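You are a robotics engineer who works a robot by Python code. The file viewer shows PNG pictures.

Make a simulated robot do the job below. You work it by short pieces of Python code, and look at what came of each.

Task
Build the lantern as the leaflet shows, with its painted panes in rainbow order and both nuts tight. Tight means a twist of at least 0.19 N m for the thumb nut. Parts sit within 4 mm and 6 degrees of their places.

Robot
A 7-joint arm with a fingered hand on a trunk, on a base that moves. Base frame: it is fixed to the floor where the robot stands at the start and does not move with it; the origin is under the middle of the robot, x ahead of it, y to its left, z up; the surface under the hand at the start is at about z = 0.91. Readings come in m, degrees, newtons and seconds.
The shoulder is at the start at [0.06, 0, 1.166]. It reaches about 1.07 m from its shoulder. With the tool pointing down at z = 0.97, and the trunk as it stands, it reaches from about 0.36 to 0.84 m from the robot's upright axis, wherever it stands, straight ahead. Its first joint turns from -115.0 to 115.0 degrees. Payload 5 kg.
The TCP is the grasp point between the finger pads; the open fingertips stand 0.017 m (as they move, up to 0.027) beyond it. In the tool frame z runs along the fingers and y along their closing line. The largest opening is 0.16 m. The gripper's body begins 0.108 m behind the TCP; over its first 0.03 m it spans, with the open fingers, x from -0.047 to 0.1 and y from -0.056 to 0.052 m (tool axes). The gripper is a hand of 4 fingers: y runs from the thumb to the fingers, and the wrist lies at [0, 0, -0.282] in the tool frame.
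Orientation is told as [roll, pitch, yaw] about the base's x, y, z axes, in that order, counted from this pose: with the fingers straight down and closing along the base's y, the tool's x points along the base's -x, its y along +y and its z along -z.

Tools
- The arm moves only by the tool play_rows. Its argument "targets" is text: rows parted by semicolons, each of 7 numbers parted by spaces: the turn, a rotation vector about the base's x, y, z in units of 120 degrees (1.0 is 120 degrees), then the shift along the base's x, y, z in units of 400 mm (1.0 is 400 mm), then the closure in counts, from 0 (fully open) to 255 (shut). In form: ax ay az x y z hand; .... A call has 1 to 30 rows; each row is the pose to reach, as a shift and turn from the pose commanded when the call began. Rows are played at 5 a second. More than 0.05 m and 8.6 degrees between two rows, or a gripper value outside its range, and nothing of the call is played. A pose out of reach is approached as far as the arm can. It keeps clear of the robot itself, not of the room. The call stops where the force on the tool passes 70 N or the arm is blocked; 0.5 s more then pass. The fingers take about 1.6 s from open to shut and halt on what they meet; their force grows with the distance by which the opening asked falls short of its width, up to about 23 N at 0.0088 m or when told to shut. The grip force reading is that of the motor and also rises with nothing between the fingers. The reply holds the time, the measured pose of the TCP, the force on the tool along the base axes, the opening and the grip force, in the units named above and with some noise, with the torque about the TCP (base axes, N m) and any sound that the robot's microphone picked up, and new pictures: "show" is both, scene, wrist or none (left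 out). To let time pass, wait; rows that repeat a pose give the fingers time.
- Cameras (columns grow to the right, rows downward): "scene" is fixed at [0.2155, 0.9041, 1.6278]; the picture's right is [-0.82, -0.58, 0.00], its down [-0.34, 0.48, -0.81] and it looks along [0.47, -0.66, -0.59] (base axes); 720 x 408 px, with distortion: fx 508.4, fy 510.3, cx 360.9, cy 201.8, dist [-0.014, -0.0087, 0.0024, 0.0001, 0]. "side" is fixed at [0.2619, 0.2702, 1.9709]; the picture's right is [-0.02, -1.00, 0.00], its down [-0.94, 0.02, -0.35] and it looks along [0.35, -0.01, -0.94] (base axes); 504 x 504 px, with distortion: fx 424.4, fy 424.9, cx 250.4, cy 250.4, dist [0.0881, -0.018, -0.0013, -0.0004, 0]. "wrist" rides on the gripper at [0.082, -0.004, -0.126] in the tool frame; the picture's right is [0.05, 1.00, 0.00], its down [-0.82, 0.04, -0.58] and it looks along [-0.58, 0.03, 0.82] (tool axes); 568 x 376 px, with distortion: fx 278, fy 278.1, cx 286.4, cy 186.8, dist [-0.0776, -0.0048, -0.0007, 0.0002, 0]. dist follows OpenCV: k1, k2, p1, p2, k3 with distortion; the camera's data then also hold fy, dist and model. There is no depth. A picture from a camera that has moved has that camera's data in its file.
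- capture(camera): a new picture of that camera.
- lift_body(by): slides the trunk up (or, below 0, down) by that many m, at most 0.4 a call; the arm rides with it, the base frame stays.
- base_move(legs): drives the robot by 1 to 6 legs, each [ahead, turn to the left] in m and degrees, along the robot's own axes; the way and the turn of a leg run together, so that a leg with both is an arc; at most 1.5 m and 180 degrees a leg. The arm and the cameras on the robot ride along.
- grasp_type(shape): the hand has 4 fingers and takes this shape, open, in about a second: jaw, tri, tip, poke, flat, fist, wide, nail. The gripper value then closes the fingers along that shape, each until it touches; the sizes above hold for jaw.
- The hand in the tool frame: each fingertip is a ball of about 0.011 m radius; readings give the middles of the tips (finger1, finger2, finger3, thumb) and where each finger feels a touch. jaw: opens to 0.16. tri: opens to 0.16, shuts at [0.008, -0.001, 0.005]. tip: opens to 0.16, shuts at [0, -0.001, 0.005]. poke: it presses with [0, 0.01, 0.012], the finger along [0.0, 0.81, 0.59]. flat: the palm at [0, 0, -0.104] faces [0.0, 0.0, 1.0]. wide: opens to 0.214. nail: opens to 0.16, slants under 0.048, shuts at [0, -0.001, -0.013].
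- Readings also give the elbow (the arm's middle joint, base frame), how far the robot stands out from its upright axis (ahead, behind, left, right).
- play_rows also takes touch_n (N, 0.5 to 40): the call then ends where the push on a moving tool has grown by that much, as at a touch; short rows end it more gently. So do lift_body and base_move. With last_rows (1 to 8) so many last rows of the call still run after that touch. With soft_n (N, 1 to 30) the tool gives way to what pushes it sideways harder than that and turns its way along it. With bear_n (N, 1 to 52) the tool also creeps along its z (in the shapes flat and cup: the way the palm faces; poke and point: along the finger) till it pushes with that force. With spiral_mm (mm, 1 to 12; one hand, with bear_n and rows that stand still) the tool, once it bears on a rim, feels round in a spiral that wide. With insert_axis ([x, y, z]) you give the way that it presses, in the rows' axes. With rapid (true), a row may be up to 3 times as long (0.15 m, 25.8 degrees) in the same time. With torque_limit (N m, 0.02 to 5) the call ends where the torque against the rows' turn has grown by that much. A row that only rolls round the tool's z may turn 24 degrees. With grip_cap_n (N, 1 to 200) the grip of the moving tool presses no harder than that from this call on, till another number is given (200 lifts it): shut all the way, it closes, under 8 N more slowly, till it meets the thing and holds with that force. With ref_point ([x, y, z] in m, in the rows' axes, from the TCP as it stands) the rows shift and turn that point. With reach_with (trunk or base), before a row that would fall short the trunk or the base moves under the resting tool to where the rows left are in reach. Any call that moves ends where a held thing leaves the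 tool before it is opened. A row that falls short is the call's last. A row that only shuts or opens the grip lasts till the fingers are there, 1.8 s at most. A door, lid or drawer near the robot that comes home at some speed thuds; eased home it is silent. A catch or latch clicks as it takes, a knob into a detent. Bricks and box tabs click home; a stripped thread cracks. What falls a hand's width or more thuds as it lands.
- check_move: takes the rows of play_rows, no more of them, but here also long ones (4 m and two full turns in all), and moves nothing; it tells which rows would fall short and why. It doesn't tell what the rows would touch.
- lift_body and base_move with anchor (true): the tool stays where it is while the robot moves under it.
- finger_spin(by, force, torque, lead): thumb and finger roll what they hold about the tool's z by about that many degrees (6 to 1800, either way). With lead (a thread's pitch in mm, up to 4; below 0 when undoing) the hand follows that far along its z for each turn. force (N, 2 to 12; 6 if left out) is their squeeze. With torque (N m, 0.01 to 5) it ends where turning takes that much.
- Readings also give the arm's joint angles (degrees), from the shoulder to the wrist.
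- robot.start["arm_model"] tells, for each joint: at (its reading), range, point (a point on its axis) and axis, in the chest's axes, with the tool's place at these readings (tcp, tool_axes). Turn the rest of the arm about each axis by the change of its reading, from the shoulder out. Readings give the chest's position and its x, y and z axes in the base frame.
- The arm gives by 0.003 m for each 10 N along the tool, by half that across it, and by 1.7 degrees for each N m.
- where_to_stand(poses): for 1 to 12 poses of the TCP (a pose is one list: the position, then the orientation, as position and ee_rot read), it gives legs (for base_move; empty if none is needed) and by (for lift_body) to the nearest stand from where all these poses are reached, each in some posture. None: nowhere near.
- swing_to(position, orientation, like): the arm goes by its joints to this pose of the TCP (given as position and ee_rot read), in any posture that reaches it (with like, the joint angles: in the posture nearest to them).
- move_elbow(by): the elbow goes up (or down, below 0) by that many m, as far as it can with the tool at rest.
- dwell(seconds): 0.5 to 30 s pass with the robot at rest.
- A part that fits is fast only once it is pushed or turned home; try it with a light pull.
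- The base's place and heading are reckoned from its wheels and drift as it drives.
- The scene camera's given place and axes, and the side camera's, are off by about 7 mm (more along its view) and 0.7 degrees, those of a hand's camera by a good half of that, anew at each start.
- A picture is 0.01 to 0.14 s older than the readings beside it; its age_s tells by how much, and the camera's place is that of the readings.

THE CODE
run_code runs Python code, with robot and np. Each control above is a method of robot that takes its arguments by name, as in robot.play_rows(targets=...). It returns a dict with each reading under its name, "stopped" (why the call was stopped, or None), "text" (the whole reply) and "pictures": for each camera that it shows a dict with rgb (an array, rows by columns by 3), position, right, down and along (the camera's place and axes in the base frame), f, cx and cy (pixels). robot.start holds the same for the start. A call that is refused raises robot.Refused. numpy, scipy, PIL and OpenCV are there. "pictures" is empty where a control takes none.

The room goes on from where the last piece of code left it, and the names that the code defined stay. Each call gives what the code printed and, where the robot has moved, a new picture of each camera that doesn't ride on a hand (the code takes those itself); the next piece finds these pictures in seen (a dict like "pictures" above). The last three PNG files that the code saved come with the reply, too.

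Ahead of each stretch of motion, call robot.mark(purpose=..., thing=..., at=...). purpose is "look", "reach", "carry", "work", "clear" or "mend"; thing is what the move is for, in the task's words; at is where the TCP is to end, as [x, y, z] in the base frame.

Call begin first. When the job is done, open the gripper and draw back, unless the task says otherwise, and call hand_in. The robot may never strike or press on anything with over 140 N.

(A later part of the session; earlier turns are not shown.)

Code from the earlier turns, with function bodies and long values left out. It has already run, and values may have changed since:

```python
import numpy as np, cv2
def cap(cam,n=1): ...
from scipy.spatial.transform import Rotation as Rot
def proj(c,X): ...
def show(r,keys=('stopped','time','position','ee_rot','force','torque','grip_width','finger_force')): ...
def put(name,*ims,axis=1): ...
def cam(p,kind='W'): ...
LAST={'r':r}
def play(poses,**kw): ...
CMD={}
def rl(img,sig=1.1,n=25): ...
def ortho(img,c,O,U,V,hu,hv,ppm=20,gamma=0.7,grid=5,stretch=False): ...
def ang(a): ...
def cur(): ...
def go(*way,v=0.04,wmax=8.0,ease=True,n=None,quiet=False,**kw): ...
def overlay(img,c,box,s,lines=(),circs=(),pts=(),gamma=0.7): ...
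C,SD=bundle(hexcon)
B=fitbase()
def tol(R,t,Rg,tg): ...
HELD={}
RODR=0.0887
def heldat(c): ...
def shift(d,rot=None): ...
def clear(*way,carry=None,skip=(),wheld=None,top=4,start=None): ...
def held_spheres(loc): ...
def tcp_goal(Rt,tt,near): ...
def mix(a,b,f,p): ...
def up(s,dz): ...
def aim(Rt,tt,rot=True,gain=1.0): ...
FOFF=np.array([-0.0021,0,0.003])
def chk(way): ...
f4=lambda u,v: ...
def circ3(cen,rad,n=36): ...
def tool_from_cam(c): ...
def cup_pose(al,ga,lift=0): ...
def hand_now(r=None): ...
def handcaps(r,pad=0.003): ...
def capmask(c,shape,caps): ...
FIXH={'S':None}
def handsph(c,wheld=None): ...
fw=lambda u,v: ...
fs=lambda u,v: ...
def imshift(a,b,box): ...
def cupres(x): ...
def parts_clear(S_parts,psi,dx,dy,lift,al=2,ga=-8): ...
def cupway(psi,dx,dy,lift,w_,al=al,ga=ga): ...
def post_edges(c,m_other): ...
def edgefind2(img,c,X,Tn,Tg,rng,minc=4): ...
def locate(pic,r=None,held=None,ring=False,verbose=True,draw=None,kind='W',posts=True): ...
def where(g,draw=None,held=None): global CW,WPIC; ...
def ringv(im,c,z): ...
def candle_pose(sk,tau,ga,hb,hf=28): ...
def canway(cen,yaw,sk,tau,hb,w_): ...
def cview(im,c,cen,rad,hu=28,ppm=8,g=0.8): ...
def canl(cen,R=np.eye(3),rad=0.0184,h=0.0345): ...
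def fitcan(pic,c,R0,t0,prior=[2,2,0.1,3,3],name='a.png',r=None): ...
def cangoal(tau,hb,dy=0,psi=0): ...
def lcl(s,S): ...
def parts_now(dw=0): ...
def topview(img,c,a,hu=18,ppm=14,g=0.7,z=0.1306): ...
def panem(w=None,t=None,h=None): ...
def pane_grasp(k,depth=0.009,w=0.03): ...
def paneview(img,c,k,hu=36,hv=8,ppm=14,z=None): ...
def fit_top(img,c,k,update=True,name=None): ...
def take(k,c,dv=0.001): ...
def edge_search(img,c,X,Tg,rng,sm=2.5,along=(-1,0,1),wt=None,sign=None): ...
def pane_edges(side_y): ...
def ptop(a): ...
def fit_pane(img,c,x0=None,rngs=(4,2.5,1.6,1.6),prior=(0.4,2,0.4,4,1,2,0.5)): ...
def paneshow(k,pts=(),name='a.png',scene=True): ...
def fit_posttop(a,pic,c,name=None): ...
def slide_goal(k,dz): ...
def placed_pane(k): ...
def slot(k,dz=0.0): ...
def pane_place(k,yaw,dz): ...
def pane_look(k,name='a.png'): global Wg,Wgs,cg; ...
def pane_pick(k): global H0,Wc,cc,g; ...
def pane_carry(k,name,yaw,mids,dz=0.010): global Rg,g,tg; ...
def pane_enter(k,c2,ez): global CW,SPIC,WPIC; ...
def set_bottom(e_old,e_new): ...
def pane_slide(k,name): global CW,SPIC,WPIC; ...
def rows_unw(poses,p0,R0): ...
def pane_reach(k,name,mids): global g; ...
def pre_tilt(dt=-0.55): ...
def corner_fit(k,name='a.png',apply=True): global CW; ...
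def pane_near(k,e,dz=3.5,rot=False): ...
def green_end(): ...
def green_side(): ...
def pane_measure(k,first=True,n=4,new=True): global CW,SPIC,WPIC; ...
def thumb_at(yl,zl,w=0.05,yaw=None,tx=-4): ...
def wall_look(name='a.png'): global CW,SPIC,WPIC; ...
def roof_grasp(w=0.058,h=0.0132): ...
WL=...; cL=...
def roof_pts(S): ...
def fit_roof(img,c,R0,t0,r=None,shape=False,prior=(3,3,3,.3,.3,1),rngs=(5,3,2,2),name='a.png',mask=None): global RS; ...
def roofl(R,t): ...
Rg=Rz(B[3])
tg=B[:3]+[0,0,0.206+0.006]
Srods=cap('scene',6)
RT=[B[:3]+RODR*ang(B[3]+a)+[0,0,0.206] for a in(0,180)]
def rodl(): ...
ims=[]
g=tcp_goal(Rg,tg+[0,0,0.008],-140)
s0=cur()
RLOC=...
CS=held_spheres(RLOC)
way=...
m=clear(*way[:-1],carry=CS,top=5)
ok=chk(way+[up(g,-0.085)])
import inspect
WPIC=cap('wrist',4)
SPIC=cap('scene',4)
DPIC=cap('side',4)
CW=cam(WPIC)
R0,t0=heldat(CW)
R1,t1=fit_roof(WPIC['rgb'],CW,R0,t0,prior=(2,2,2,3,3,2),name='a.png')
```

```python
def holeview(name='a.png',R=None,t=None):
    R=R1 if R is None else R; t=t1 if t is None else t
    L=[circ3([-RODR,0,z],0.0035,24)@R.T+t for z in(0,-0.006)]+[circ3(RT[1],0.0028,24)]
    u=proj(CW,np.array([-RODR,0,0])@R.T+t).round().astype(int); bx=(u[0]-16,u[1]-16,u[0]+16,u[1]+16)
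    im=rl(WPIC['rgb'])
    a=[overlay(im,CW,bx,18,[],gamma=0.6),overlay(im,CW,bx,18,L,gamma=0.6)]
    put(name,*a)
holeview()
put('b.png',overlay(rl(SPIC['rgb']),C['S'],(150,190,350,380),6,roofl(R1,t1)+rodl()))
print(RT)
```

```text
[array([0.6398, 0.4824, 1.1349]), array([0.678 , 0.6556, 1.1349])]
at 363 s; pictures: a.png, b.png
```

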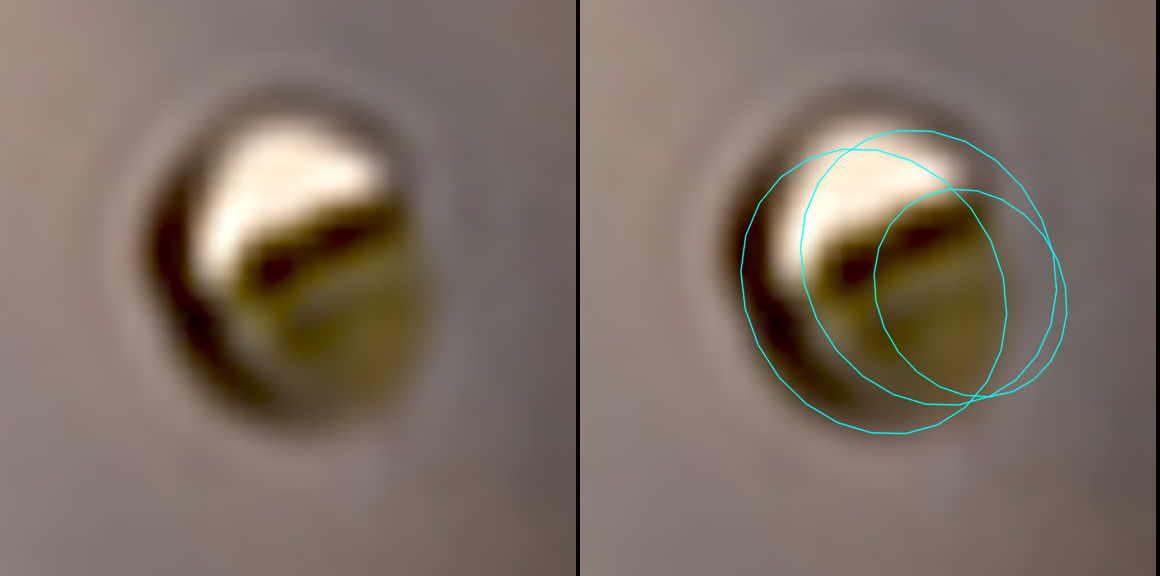

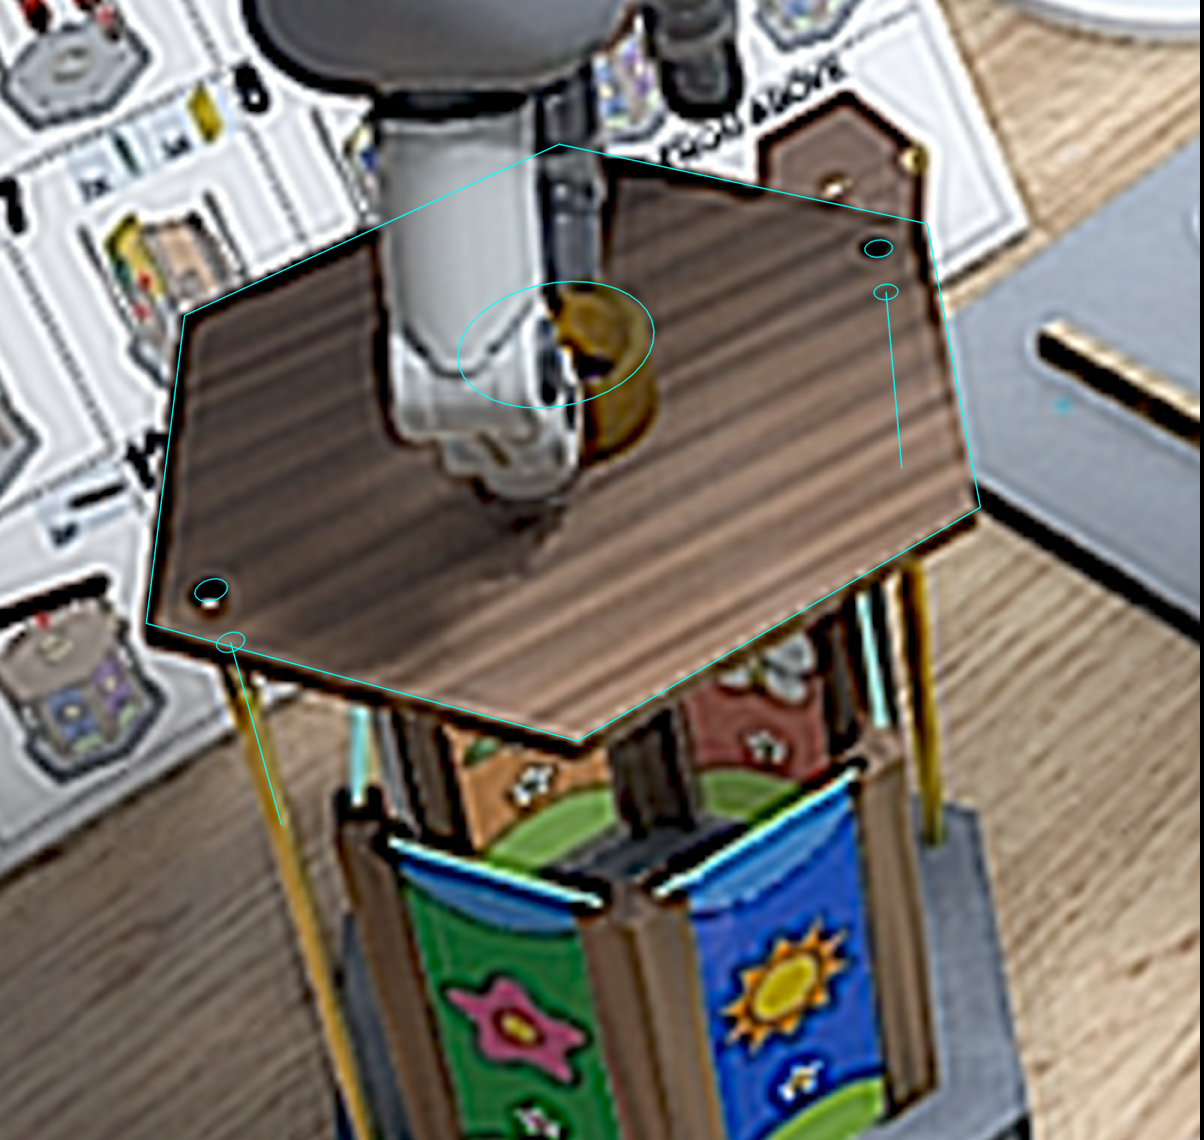

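```python
HELD['R'],HELD['t']=CW['R'].T@R1, CW['R'].T@(t1-CW['t'])
g=aim(Rg,tg+[0,0,0.003]); print(g-cur())
robot.mark(purpose='carry',thing='roof',at=[float(v) for v in up(g,-0.076)[:3]])
r=go(g,n=2,touch_n=3)
def look(n=4):
    global WPIC,SPIC,DPIC,CW
    WPIC=cap('wrist',n); SPIC=cap('scene',n); DPIC=cap('side',n); CW=cam(WPIC)
look(); R0,t0=heldat(CW)
R1,t1=fit_roof(WPIC['rgb'],CW,R0,t0,prior=(2,2,2,3,3,2),name=None)
print(tol(R1,t1,Rg,tg).round(2)); holeview()
put('b.png',overlay(rl(SPIC['rgb']),C['S'],(150,190,350,380),6,roofl(R1,t1)+rodl()))
```

```text
[-0.0016  0.0001 -0.0053  0.3346 -0.5021 -0.1178  0.    ]
{'stopped': None, 'time': 364.1, 'position': [0.6612, 0.5704, 1.1643], 'ee_rot': [3.5, -0.2, -139.6], 'force': [-0.6, 0.2, -0.1], 'torque': [0.0, 0.03, -0.02], 'grip_width': 0.0394, 'finger_force': 23.0}
roof fit [-0.08  0.08 -0.01  0.18  0.29  0.01  0.    0.   -0.    0.    0.  ] sd [0.05 0.05 0.06 0.07 0.06 0.05] n 118 med 0.21
[-0.22  0.16  3.16  0.21  0.34 -0.28]
at 364 s; pictures: scene, side, a.png, b.png
```

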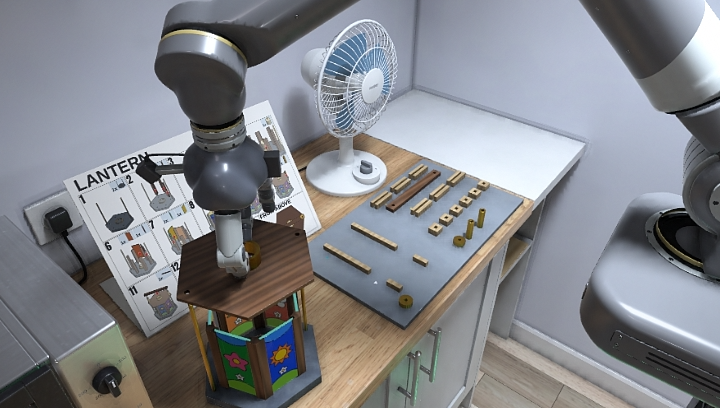

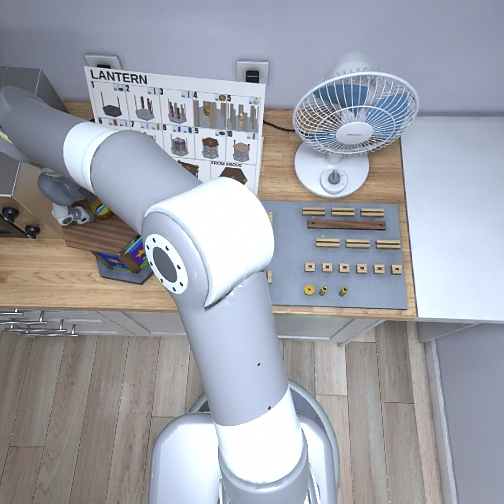

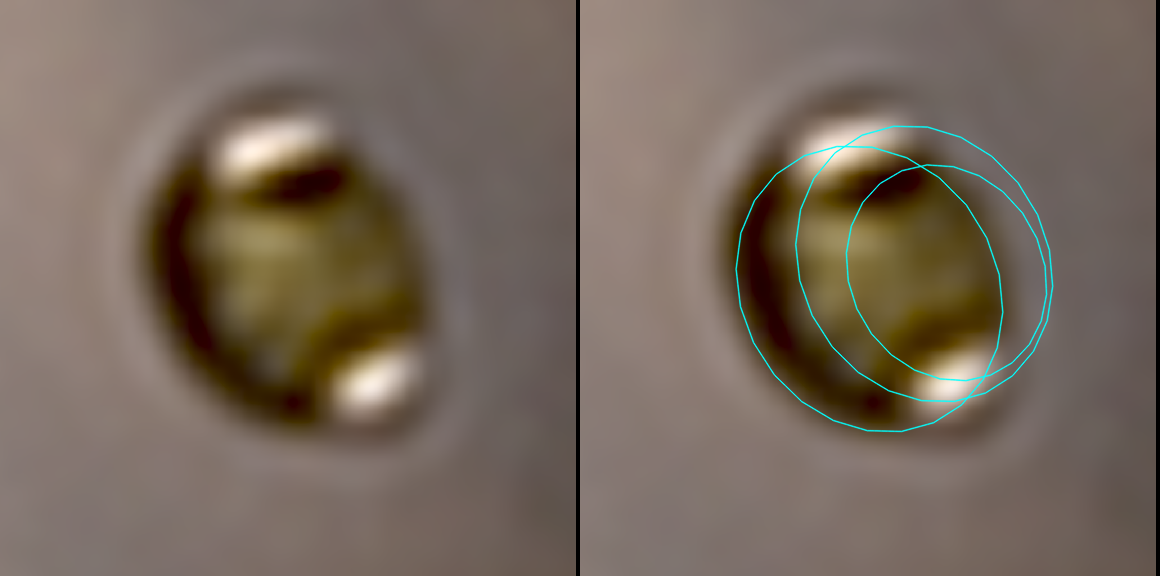

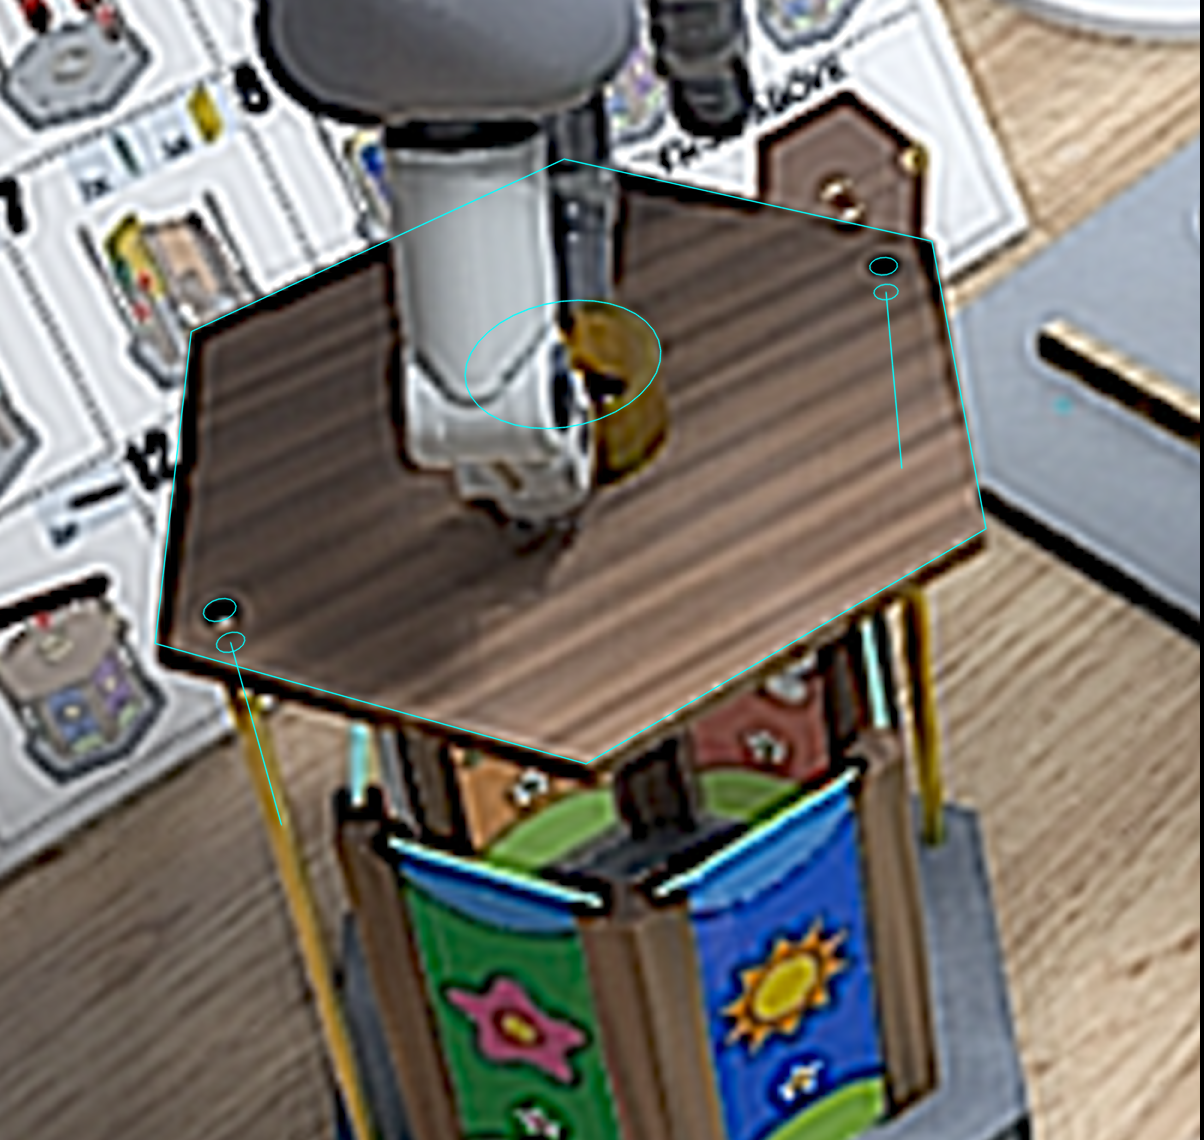

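```python
HELD['R'],HELD['t']=CW['R'].T@R1, CW['R'].T@(t1-CW['t'])
s=cur()
dz=np.cumsum([2,2,2,2,3,3,4,5,5,5,5,5,5,5,5,5,4,3])*1e-3; print(dz[-1])
r=play([(s[:3]-[0,0,d],CMD['R'],s[6]) for d in dz],touch_n=3); show(r)
look(); R0,t0=heldat(CW)
R1,t1=fit_roof(WPIC['rgb'],CW,R0,t0,prior=(2,2,2,3,3,2),name='a.png')
print(tol(R1,t1,Rg,tg).round(2))
put('b.png',overlay(rl(SPIC['rgb']),C['S'],(150,190,350,400),5,roofl(R1,t1)+rodl()))
```

```text
0.07
{'stopped': "stopped in row 6: the force on the tool changed by as much as was asked; the commanded pose now lies on the row's line, as far along as the tool got", 'time': 365.7, 'position': [0.6608, 0.5703, 1.1579], 'ee_rot': [3.9, 0.0, -139.3], 'force': [0.2, -1.4, -0.3], 'torque': [0.07, 0.01, -0.01], 'grip_width': 0.0394, 'finger_force': 22.8}
roof fit [-1.59  0.19  1.42  2.29  0.74 -0.69  0.   -0.   -0.   -0.    0.  ] sd [0.07 0.06 0.08 0.1  0.12 0.07] n 87 med 0.60
[-0.62 -1.73 -3.08  2.85  1.02 -0.53]
at 366 s; pictures: scene, side, a.png, b.png
```

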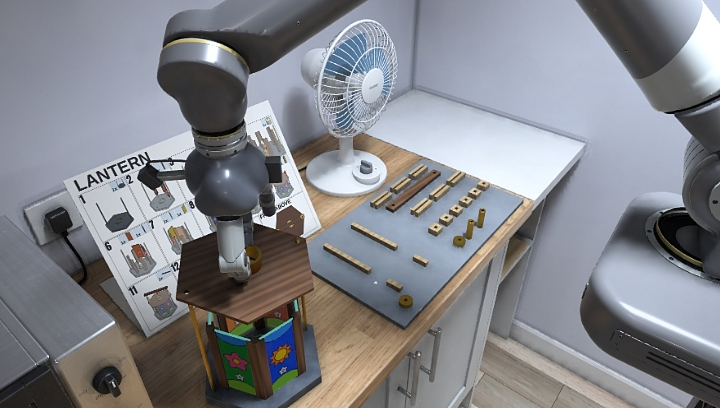

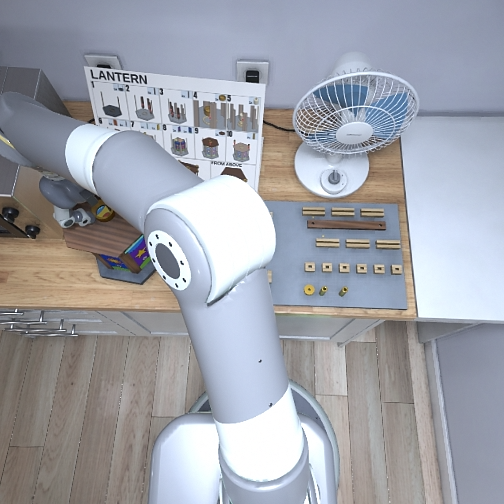

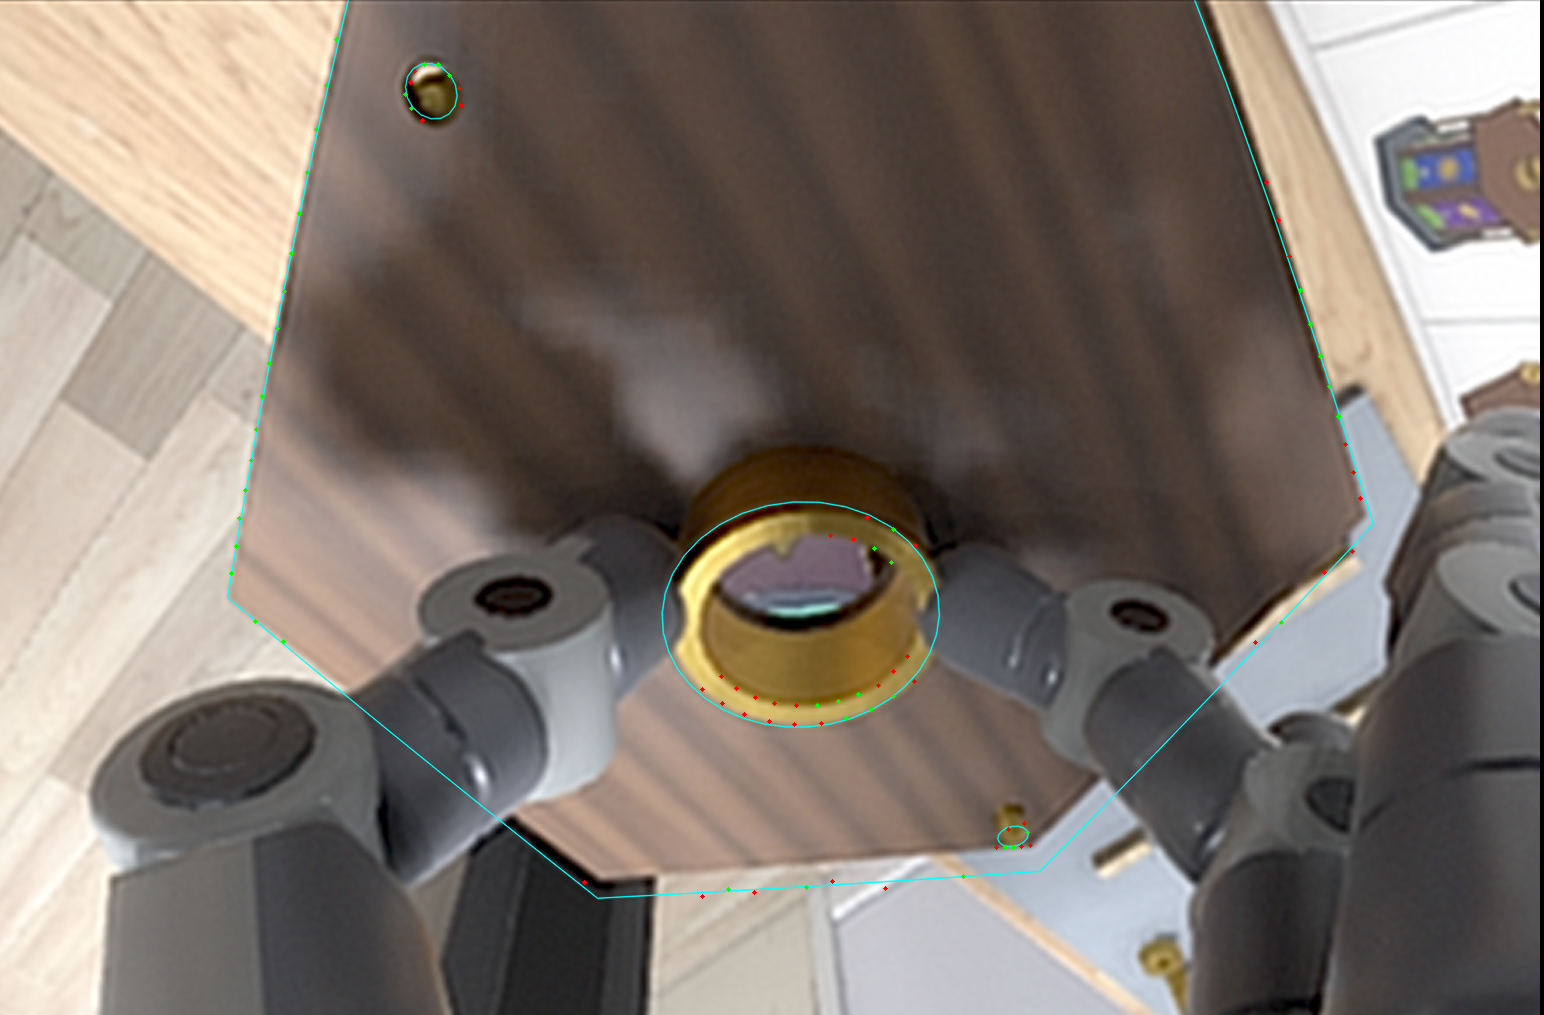

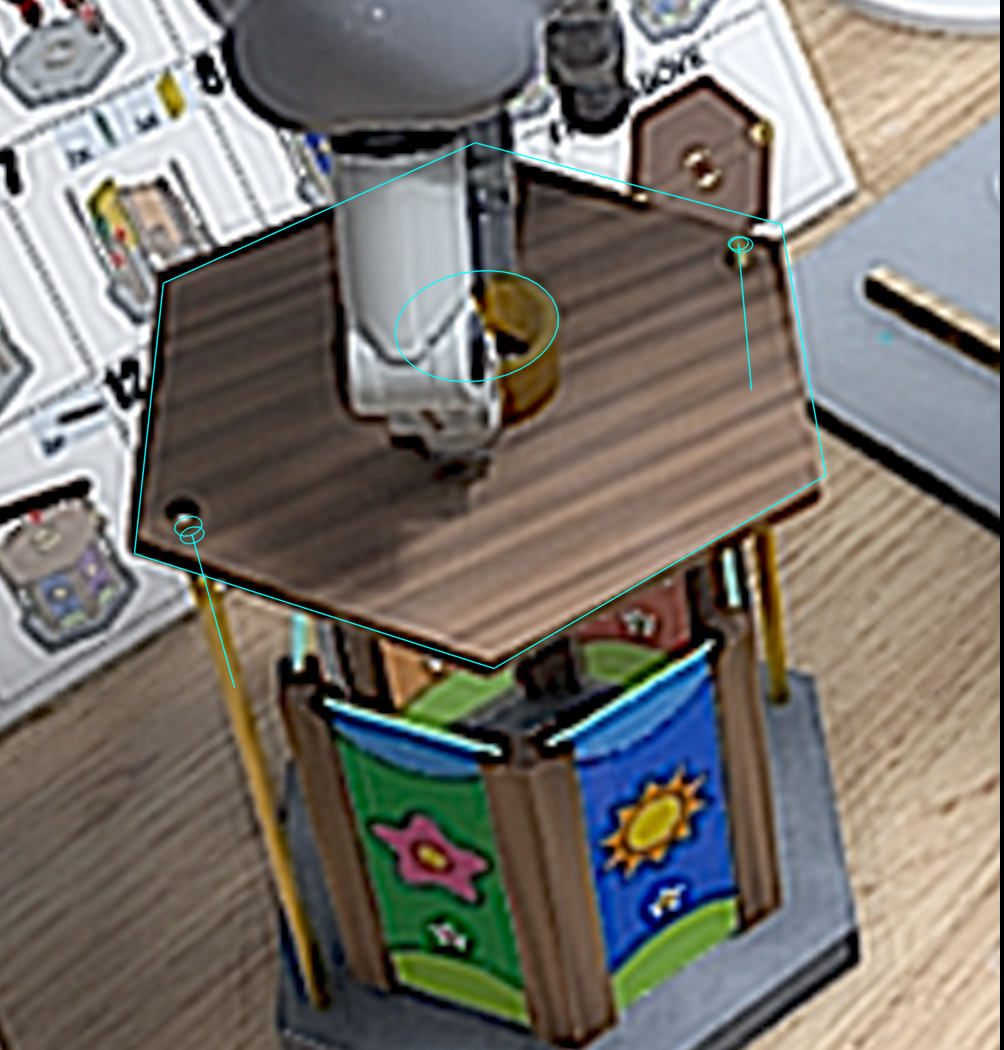

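```python
best=None
Rt_,pt_=tool_from_cam(CW)[1],tool_from_cam(CW)[0]
ax=Rt_[:,1]; piv=pt_+Rt_@(FOFF+[0,0,0.0045])
for a in(-6,6):
    Qa=Rot.from_rotvec(np.radians(a)*ax).as_matrix(); Ra,ta=Qa@R0,piv+Qa@(t0-piv); print(a,tol(Ra,ta,Rg,tg).round(2))
    if tol(Ra,ta,Rg,tg)[4]>0: best=(Ra,ta)
R1,t1=fit_roof(WPIC['rgb'],CW,*best,prior=(2,2,2,3,3,2),rngs=(8,5,3,2,2),name='b.png')
print(tol(R1,t1,Rg,tg).round(2)); holeview()
for sx,k in((1,0),(-1,1)):
    for z in(0,-0.006): print(k,z,(Rg.T@(np.array([sx*RODR,0,z])@R1.T+t1-RT[k])*1e3).round(2))
put('c.png',overlay(rl(SPIC['rgb']),C['S'],(160,200,330,350),7,roofl(R1,t1)+rodl()))
```

```text
-6 [ 2.16 -2.82 -4.28 -3.03 -4.52 -0.23]
6 [-0.26 -0.98 -4.58  4.15  5.06  0.54]
roof fit [ 0.41 -0.19  0.16 -0.79 -0.22 -1.4  -0.    0.   -0.    0.   -0.  ] sd [0.04 0.05 0.05 0.08 0.06 0.05] n 117 med 0.20
[ 0.16 -1.18 -4.47  3.3   4.89 -0.82]
0 0 [-0.17 -2.23 -6.06]
0 -0.006 [ -0.68  -1.89 -12.03]
1 0 [ 0.5  -0.12  9.13]
1 -0.006 [-0.01  0.22  3.16]
at 366 s; pictures: b.png, a.png, c.png
```

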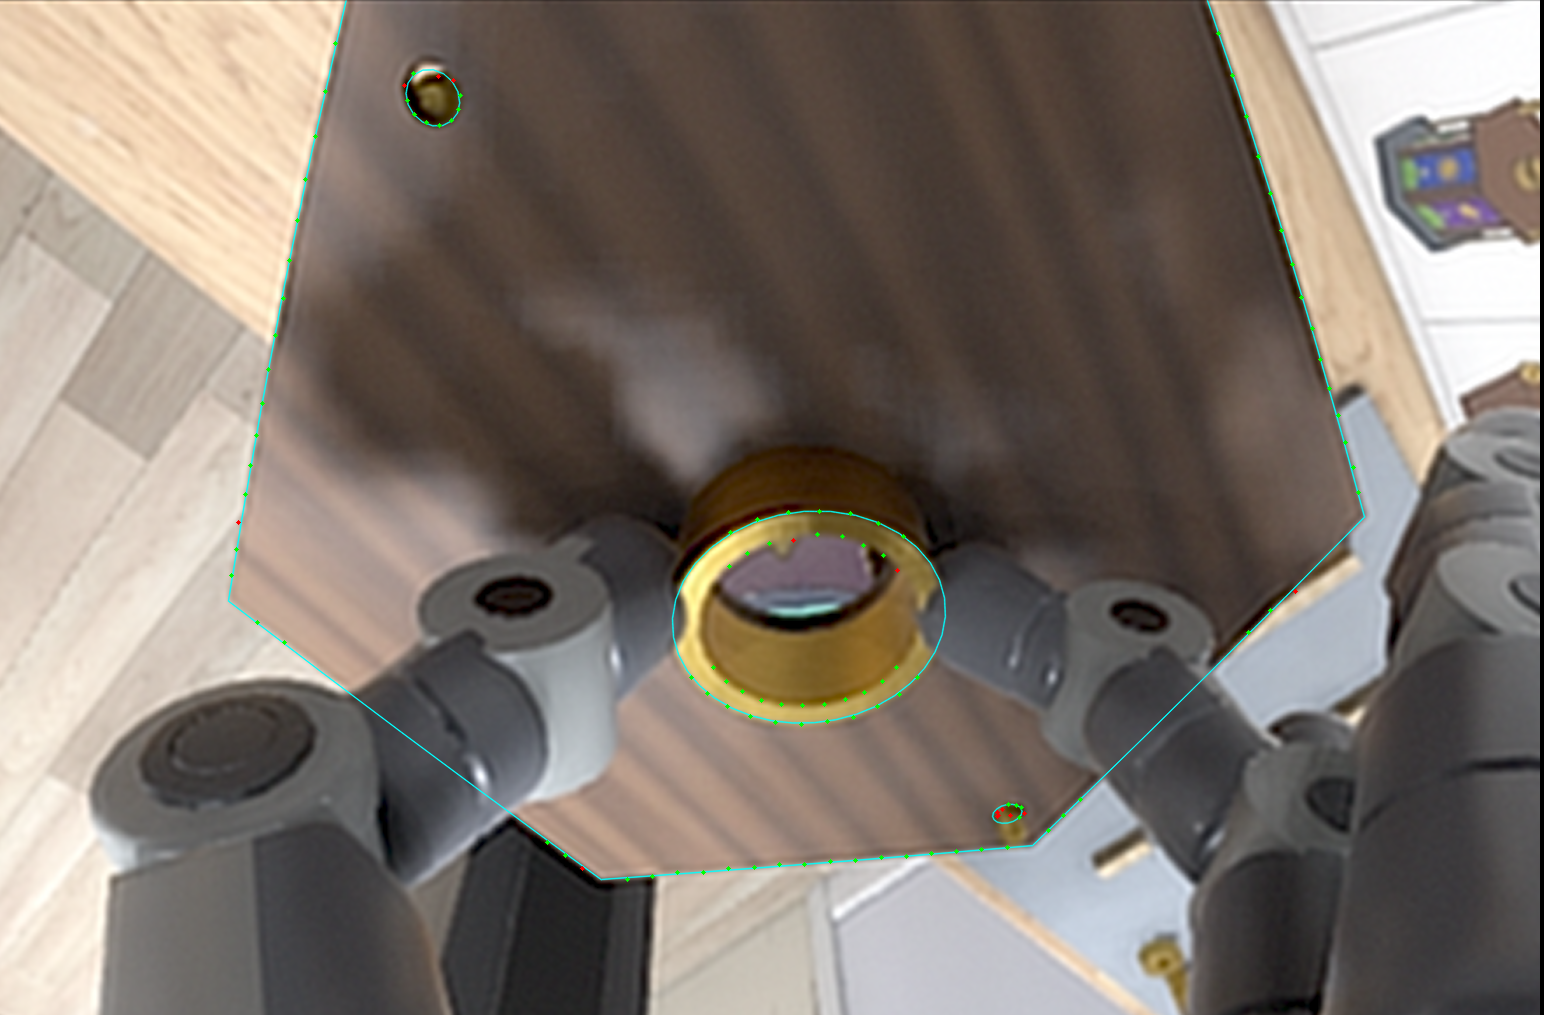

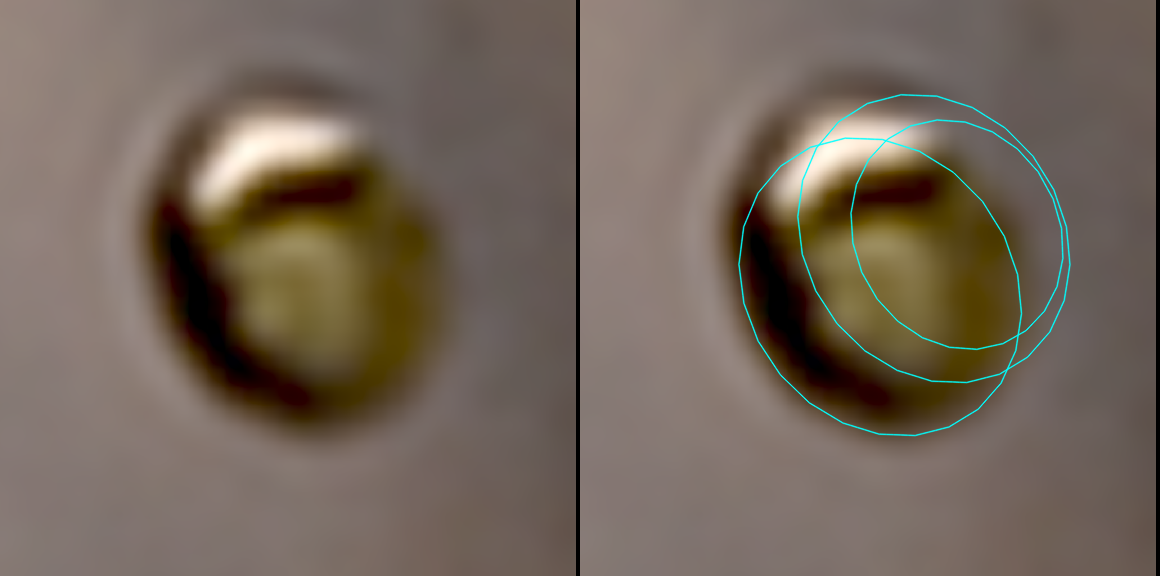

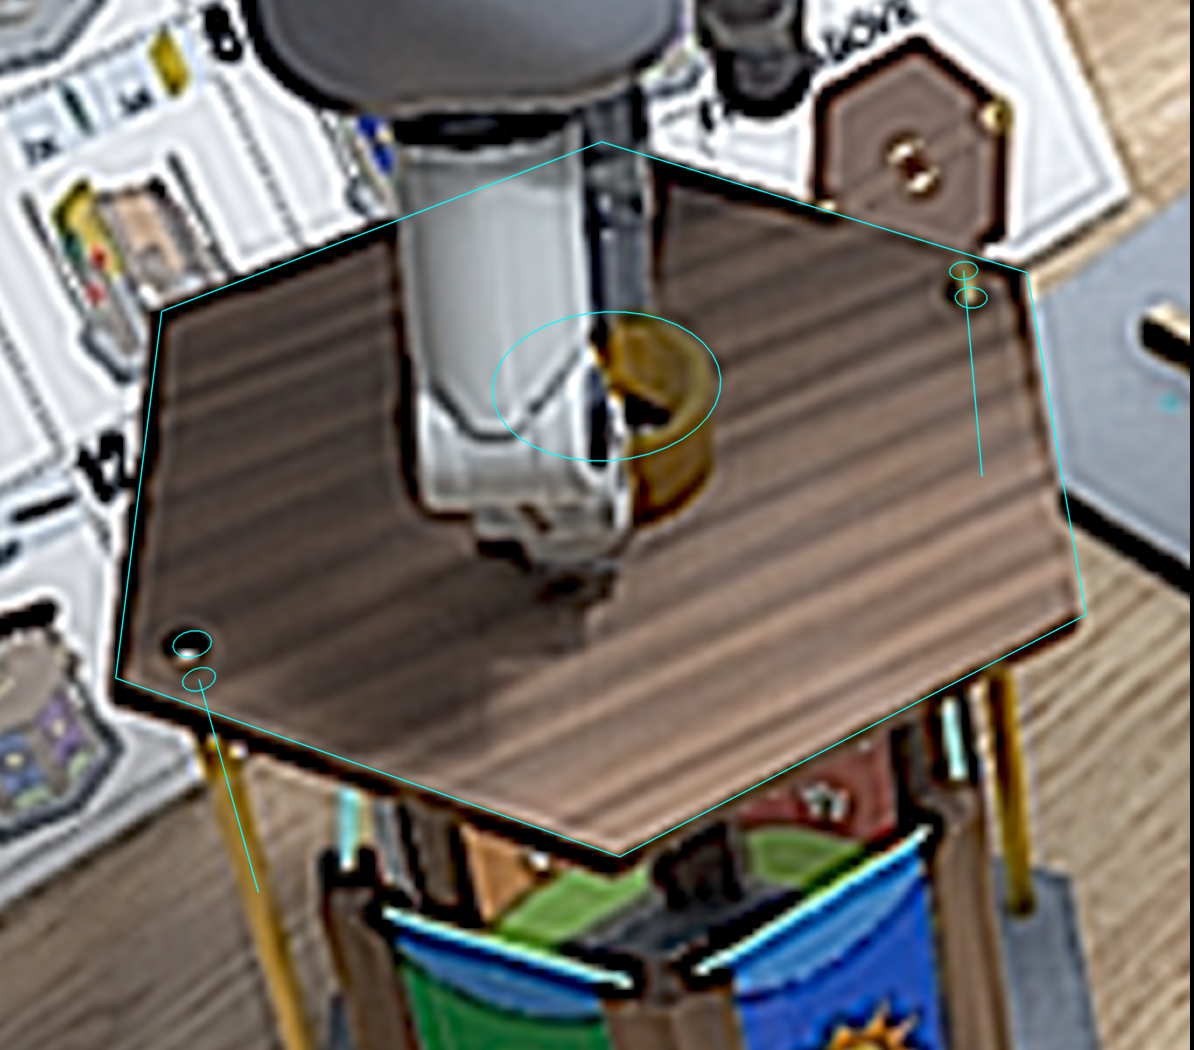

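```python
Wprev=WPIC
WPIC=cap('wrist',12); SPIC=cap('scene',12)
cs=[cam(cap('wrist',1)) for i in range(6)]
print(np.array([c['t'] for c in cs]).std(0))
im=rl(WPIC['rgb'],1.0,20)
hc=np.array([-RODR,0,0])@R1.T+t1; hf=np.array([RODR,0,0])@R1.T+t1
ex,ey,ez=R1.T
a=ortho(im,CW,hc,ex,ey,7,7,ppm=40,grid=1,gamma=0.6)
b=ortho(im,CW,hc-0.006*ez,ex,ey,7,7,ppm=40,grid=1,gamma=0.6)
u=proj(CW,hf).round().astype(int); bx=(u[0]-14,u[1]-12,u[0]+14,u[1]+16)
c_=overlay(im,CW,bx,20,[],gamma=0.6)
put('a.png',a,b,c_)
d=CW['t']-hc; print('view dir in roof frame',(R1.T@d/ (R1.T@d)[2]).round(3), np.linalg.norm(d))
ims=rl(SPIC['rgb'],1.0,20); o=[]
for X in(hc,hf):
    u=proj(C['S'],X).round().astype(int); bx=(u[0]-12,u[1]-12,u[0]+12,u[1]+32)
    o+=[overlay(ims,C['S'],bx,16,[],gamma=0.6),overlay(rl(Srods['rgb'] if isinstance(Srods,dict) else Srods,1.0,20),C['S'],bx,16,rodl(),gamma=0.6)]
put('b.png',*o)
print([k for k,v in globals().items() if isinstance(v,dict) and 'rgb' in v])
```

```text
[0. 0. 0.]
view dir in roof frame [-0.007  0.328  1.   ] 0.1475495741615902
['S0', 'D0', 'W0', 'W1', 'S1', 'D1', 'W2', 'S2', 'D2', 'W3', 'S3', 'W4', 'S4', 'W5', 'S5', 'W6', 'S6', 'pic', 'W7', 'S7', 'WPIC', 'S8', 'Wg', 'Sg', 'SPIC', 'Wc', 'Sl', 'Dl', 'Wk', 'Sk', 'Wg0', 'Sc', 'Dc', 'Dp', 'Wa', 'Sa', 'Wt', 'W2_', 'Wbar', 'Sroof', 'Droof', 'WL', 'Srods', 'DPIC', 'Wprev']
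at 366 s; pictures: a.png, b.png
```

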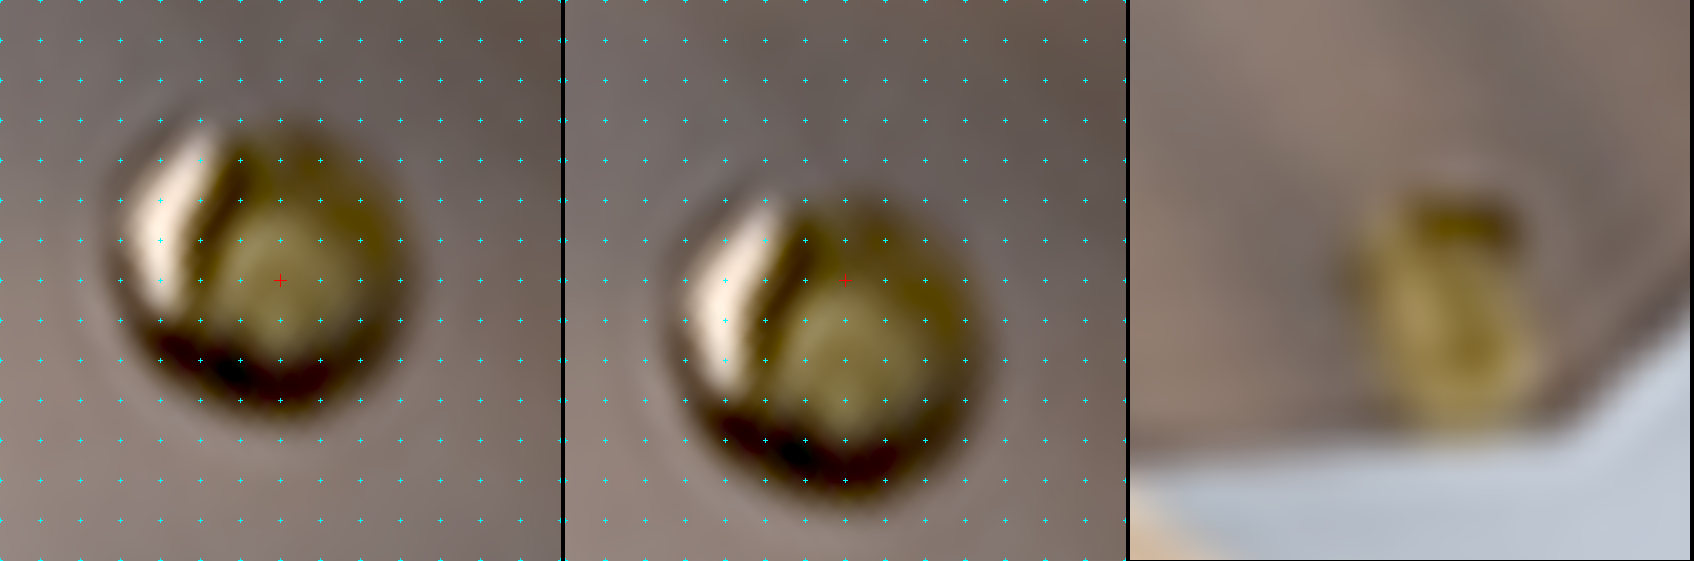

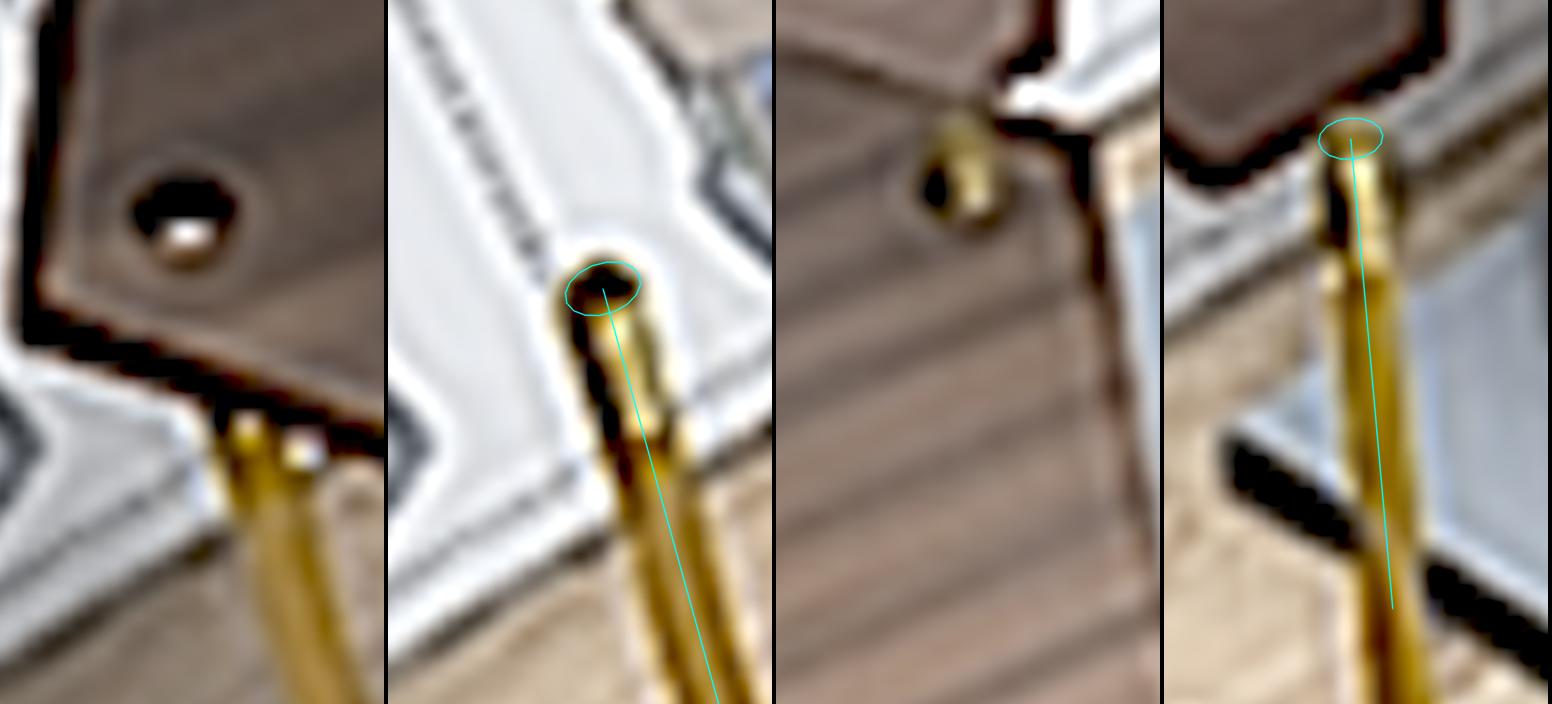

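```python
HELD['R'],HELD['t']=CW['R'].T@R1, CW['R'].T@(t1-CW['t'])
def roofcheck(rngs=(5,3,2,2),R0=None,t0=None):
    global R1,t1
    look(8)
    if R0 is None: R0,t0=heldat(CW)
    R1,t1=fit_roof(WPIC['rgb'],CW,R0,t0,prior=(2,2,2,3,3,2),rngs=rngs,name=None)
    HELD['R'],HELD['t']=CW['R'].T@R1, CW['R'].T@(t1-CW['t'])
    print(tol(R1,t1,Rg,tg).round(2))
    for sx,k in((1,0),(-1,1)): print(k,(Rg.T@(np.array([sx*RODR,0,0])@R1.T+t1-RT[k])*1e3).round(2))
    im=rl(WPIC['rgb'],1.0,20); hc=np.array([-RODR,0,0])@R1.T+t1; hf=np.array([RODR,0,0])@R1.T+t1; ex,ey,ez=R1.T
    a=ortho(im,CW,hc,ex,ey,7,7,ppm=40,grid=1,gamma=0.6)
    u=proj(CW,hf).round().astype(int); bx=(u[0]-14,u[1]-12,u[0]+14,u[1]+16); o=[a,overlay(im,CW,bx,20,[],gamma=0.6)]
    ims=rl(SPIC['rgb'],1.0,20)
    for X in(hc,hf):
        u=proj(C['S'],X).round().astype(int); bx=(u[0]-12,u[1]-14,u[0]+12,u[1]+21); o+=[overlay(ims,C['S'],bx,16,[],gamma=0.6)]
    put('a.png',*o)
    put('b.png',overlay(rl(SPIC['rgb']),C['S'],(150,190,350,400),4.5,roofl(R1,t1)+rodl()))
print(cur(), LAST['r']['position'])
robot.mark(purpose='carry',thing='roof',at=[float(v) for v in up(cur(),-0.07)[:3]])
r=go(shift(Rg@[0.0004,-0.0015,0.0]),n=2)
roofcheck()
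```

```text
[   0.6608    0.5703    1.1579 -139.3      -3.9       0.      207.    ] [0.6608, 0.5703, 1.1579]
{'stopped': None, 'time': 366.6, 'position': [0.659, 0.5699, 1.1579], 'ee_rot': [4.0, 0.0, -139.1], 'force': [1.0, 0.4, -1.6], 'torque': [0.05, -0.03, 0.05], 'grip_width': 0.0394, 'finger_force': 22.6}
roof fit [ 0.37 -0.18 -0.02 -0.74 -1.27  0.14 -0.    0.   -0.    0.   -0.  ] sd [0.04 0.05 0.05 0.07 0.06 0.05] n 113 med 0.20
[-0.94 -3.34 -4.49  2.56  3.36 -0.5 ]
0 [-1.1 -4.  -3.7]
1 [-0.79 -2.68  6.73]
at 367 s; pictures: scene, side, a.png, b.png
```

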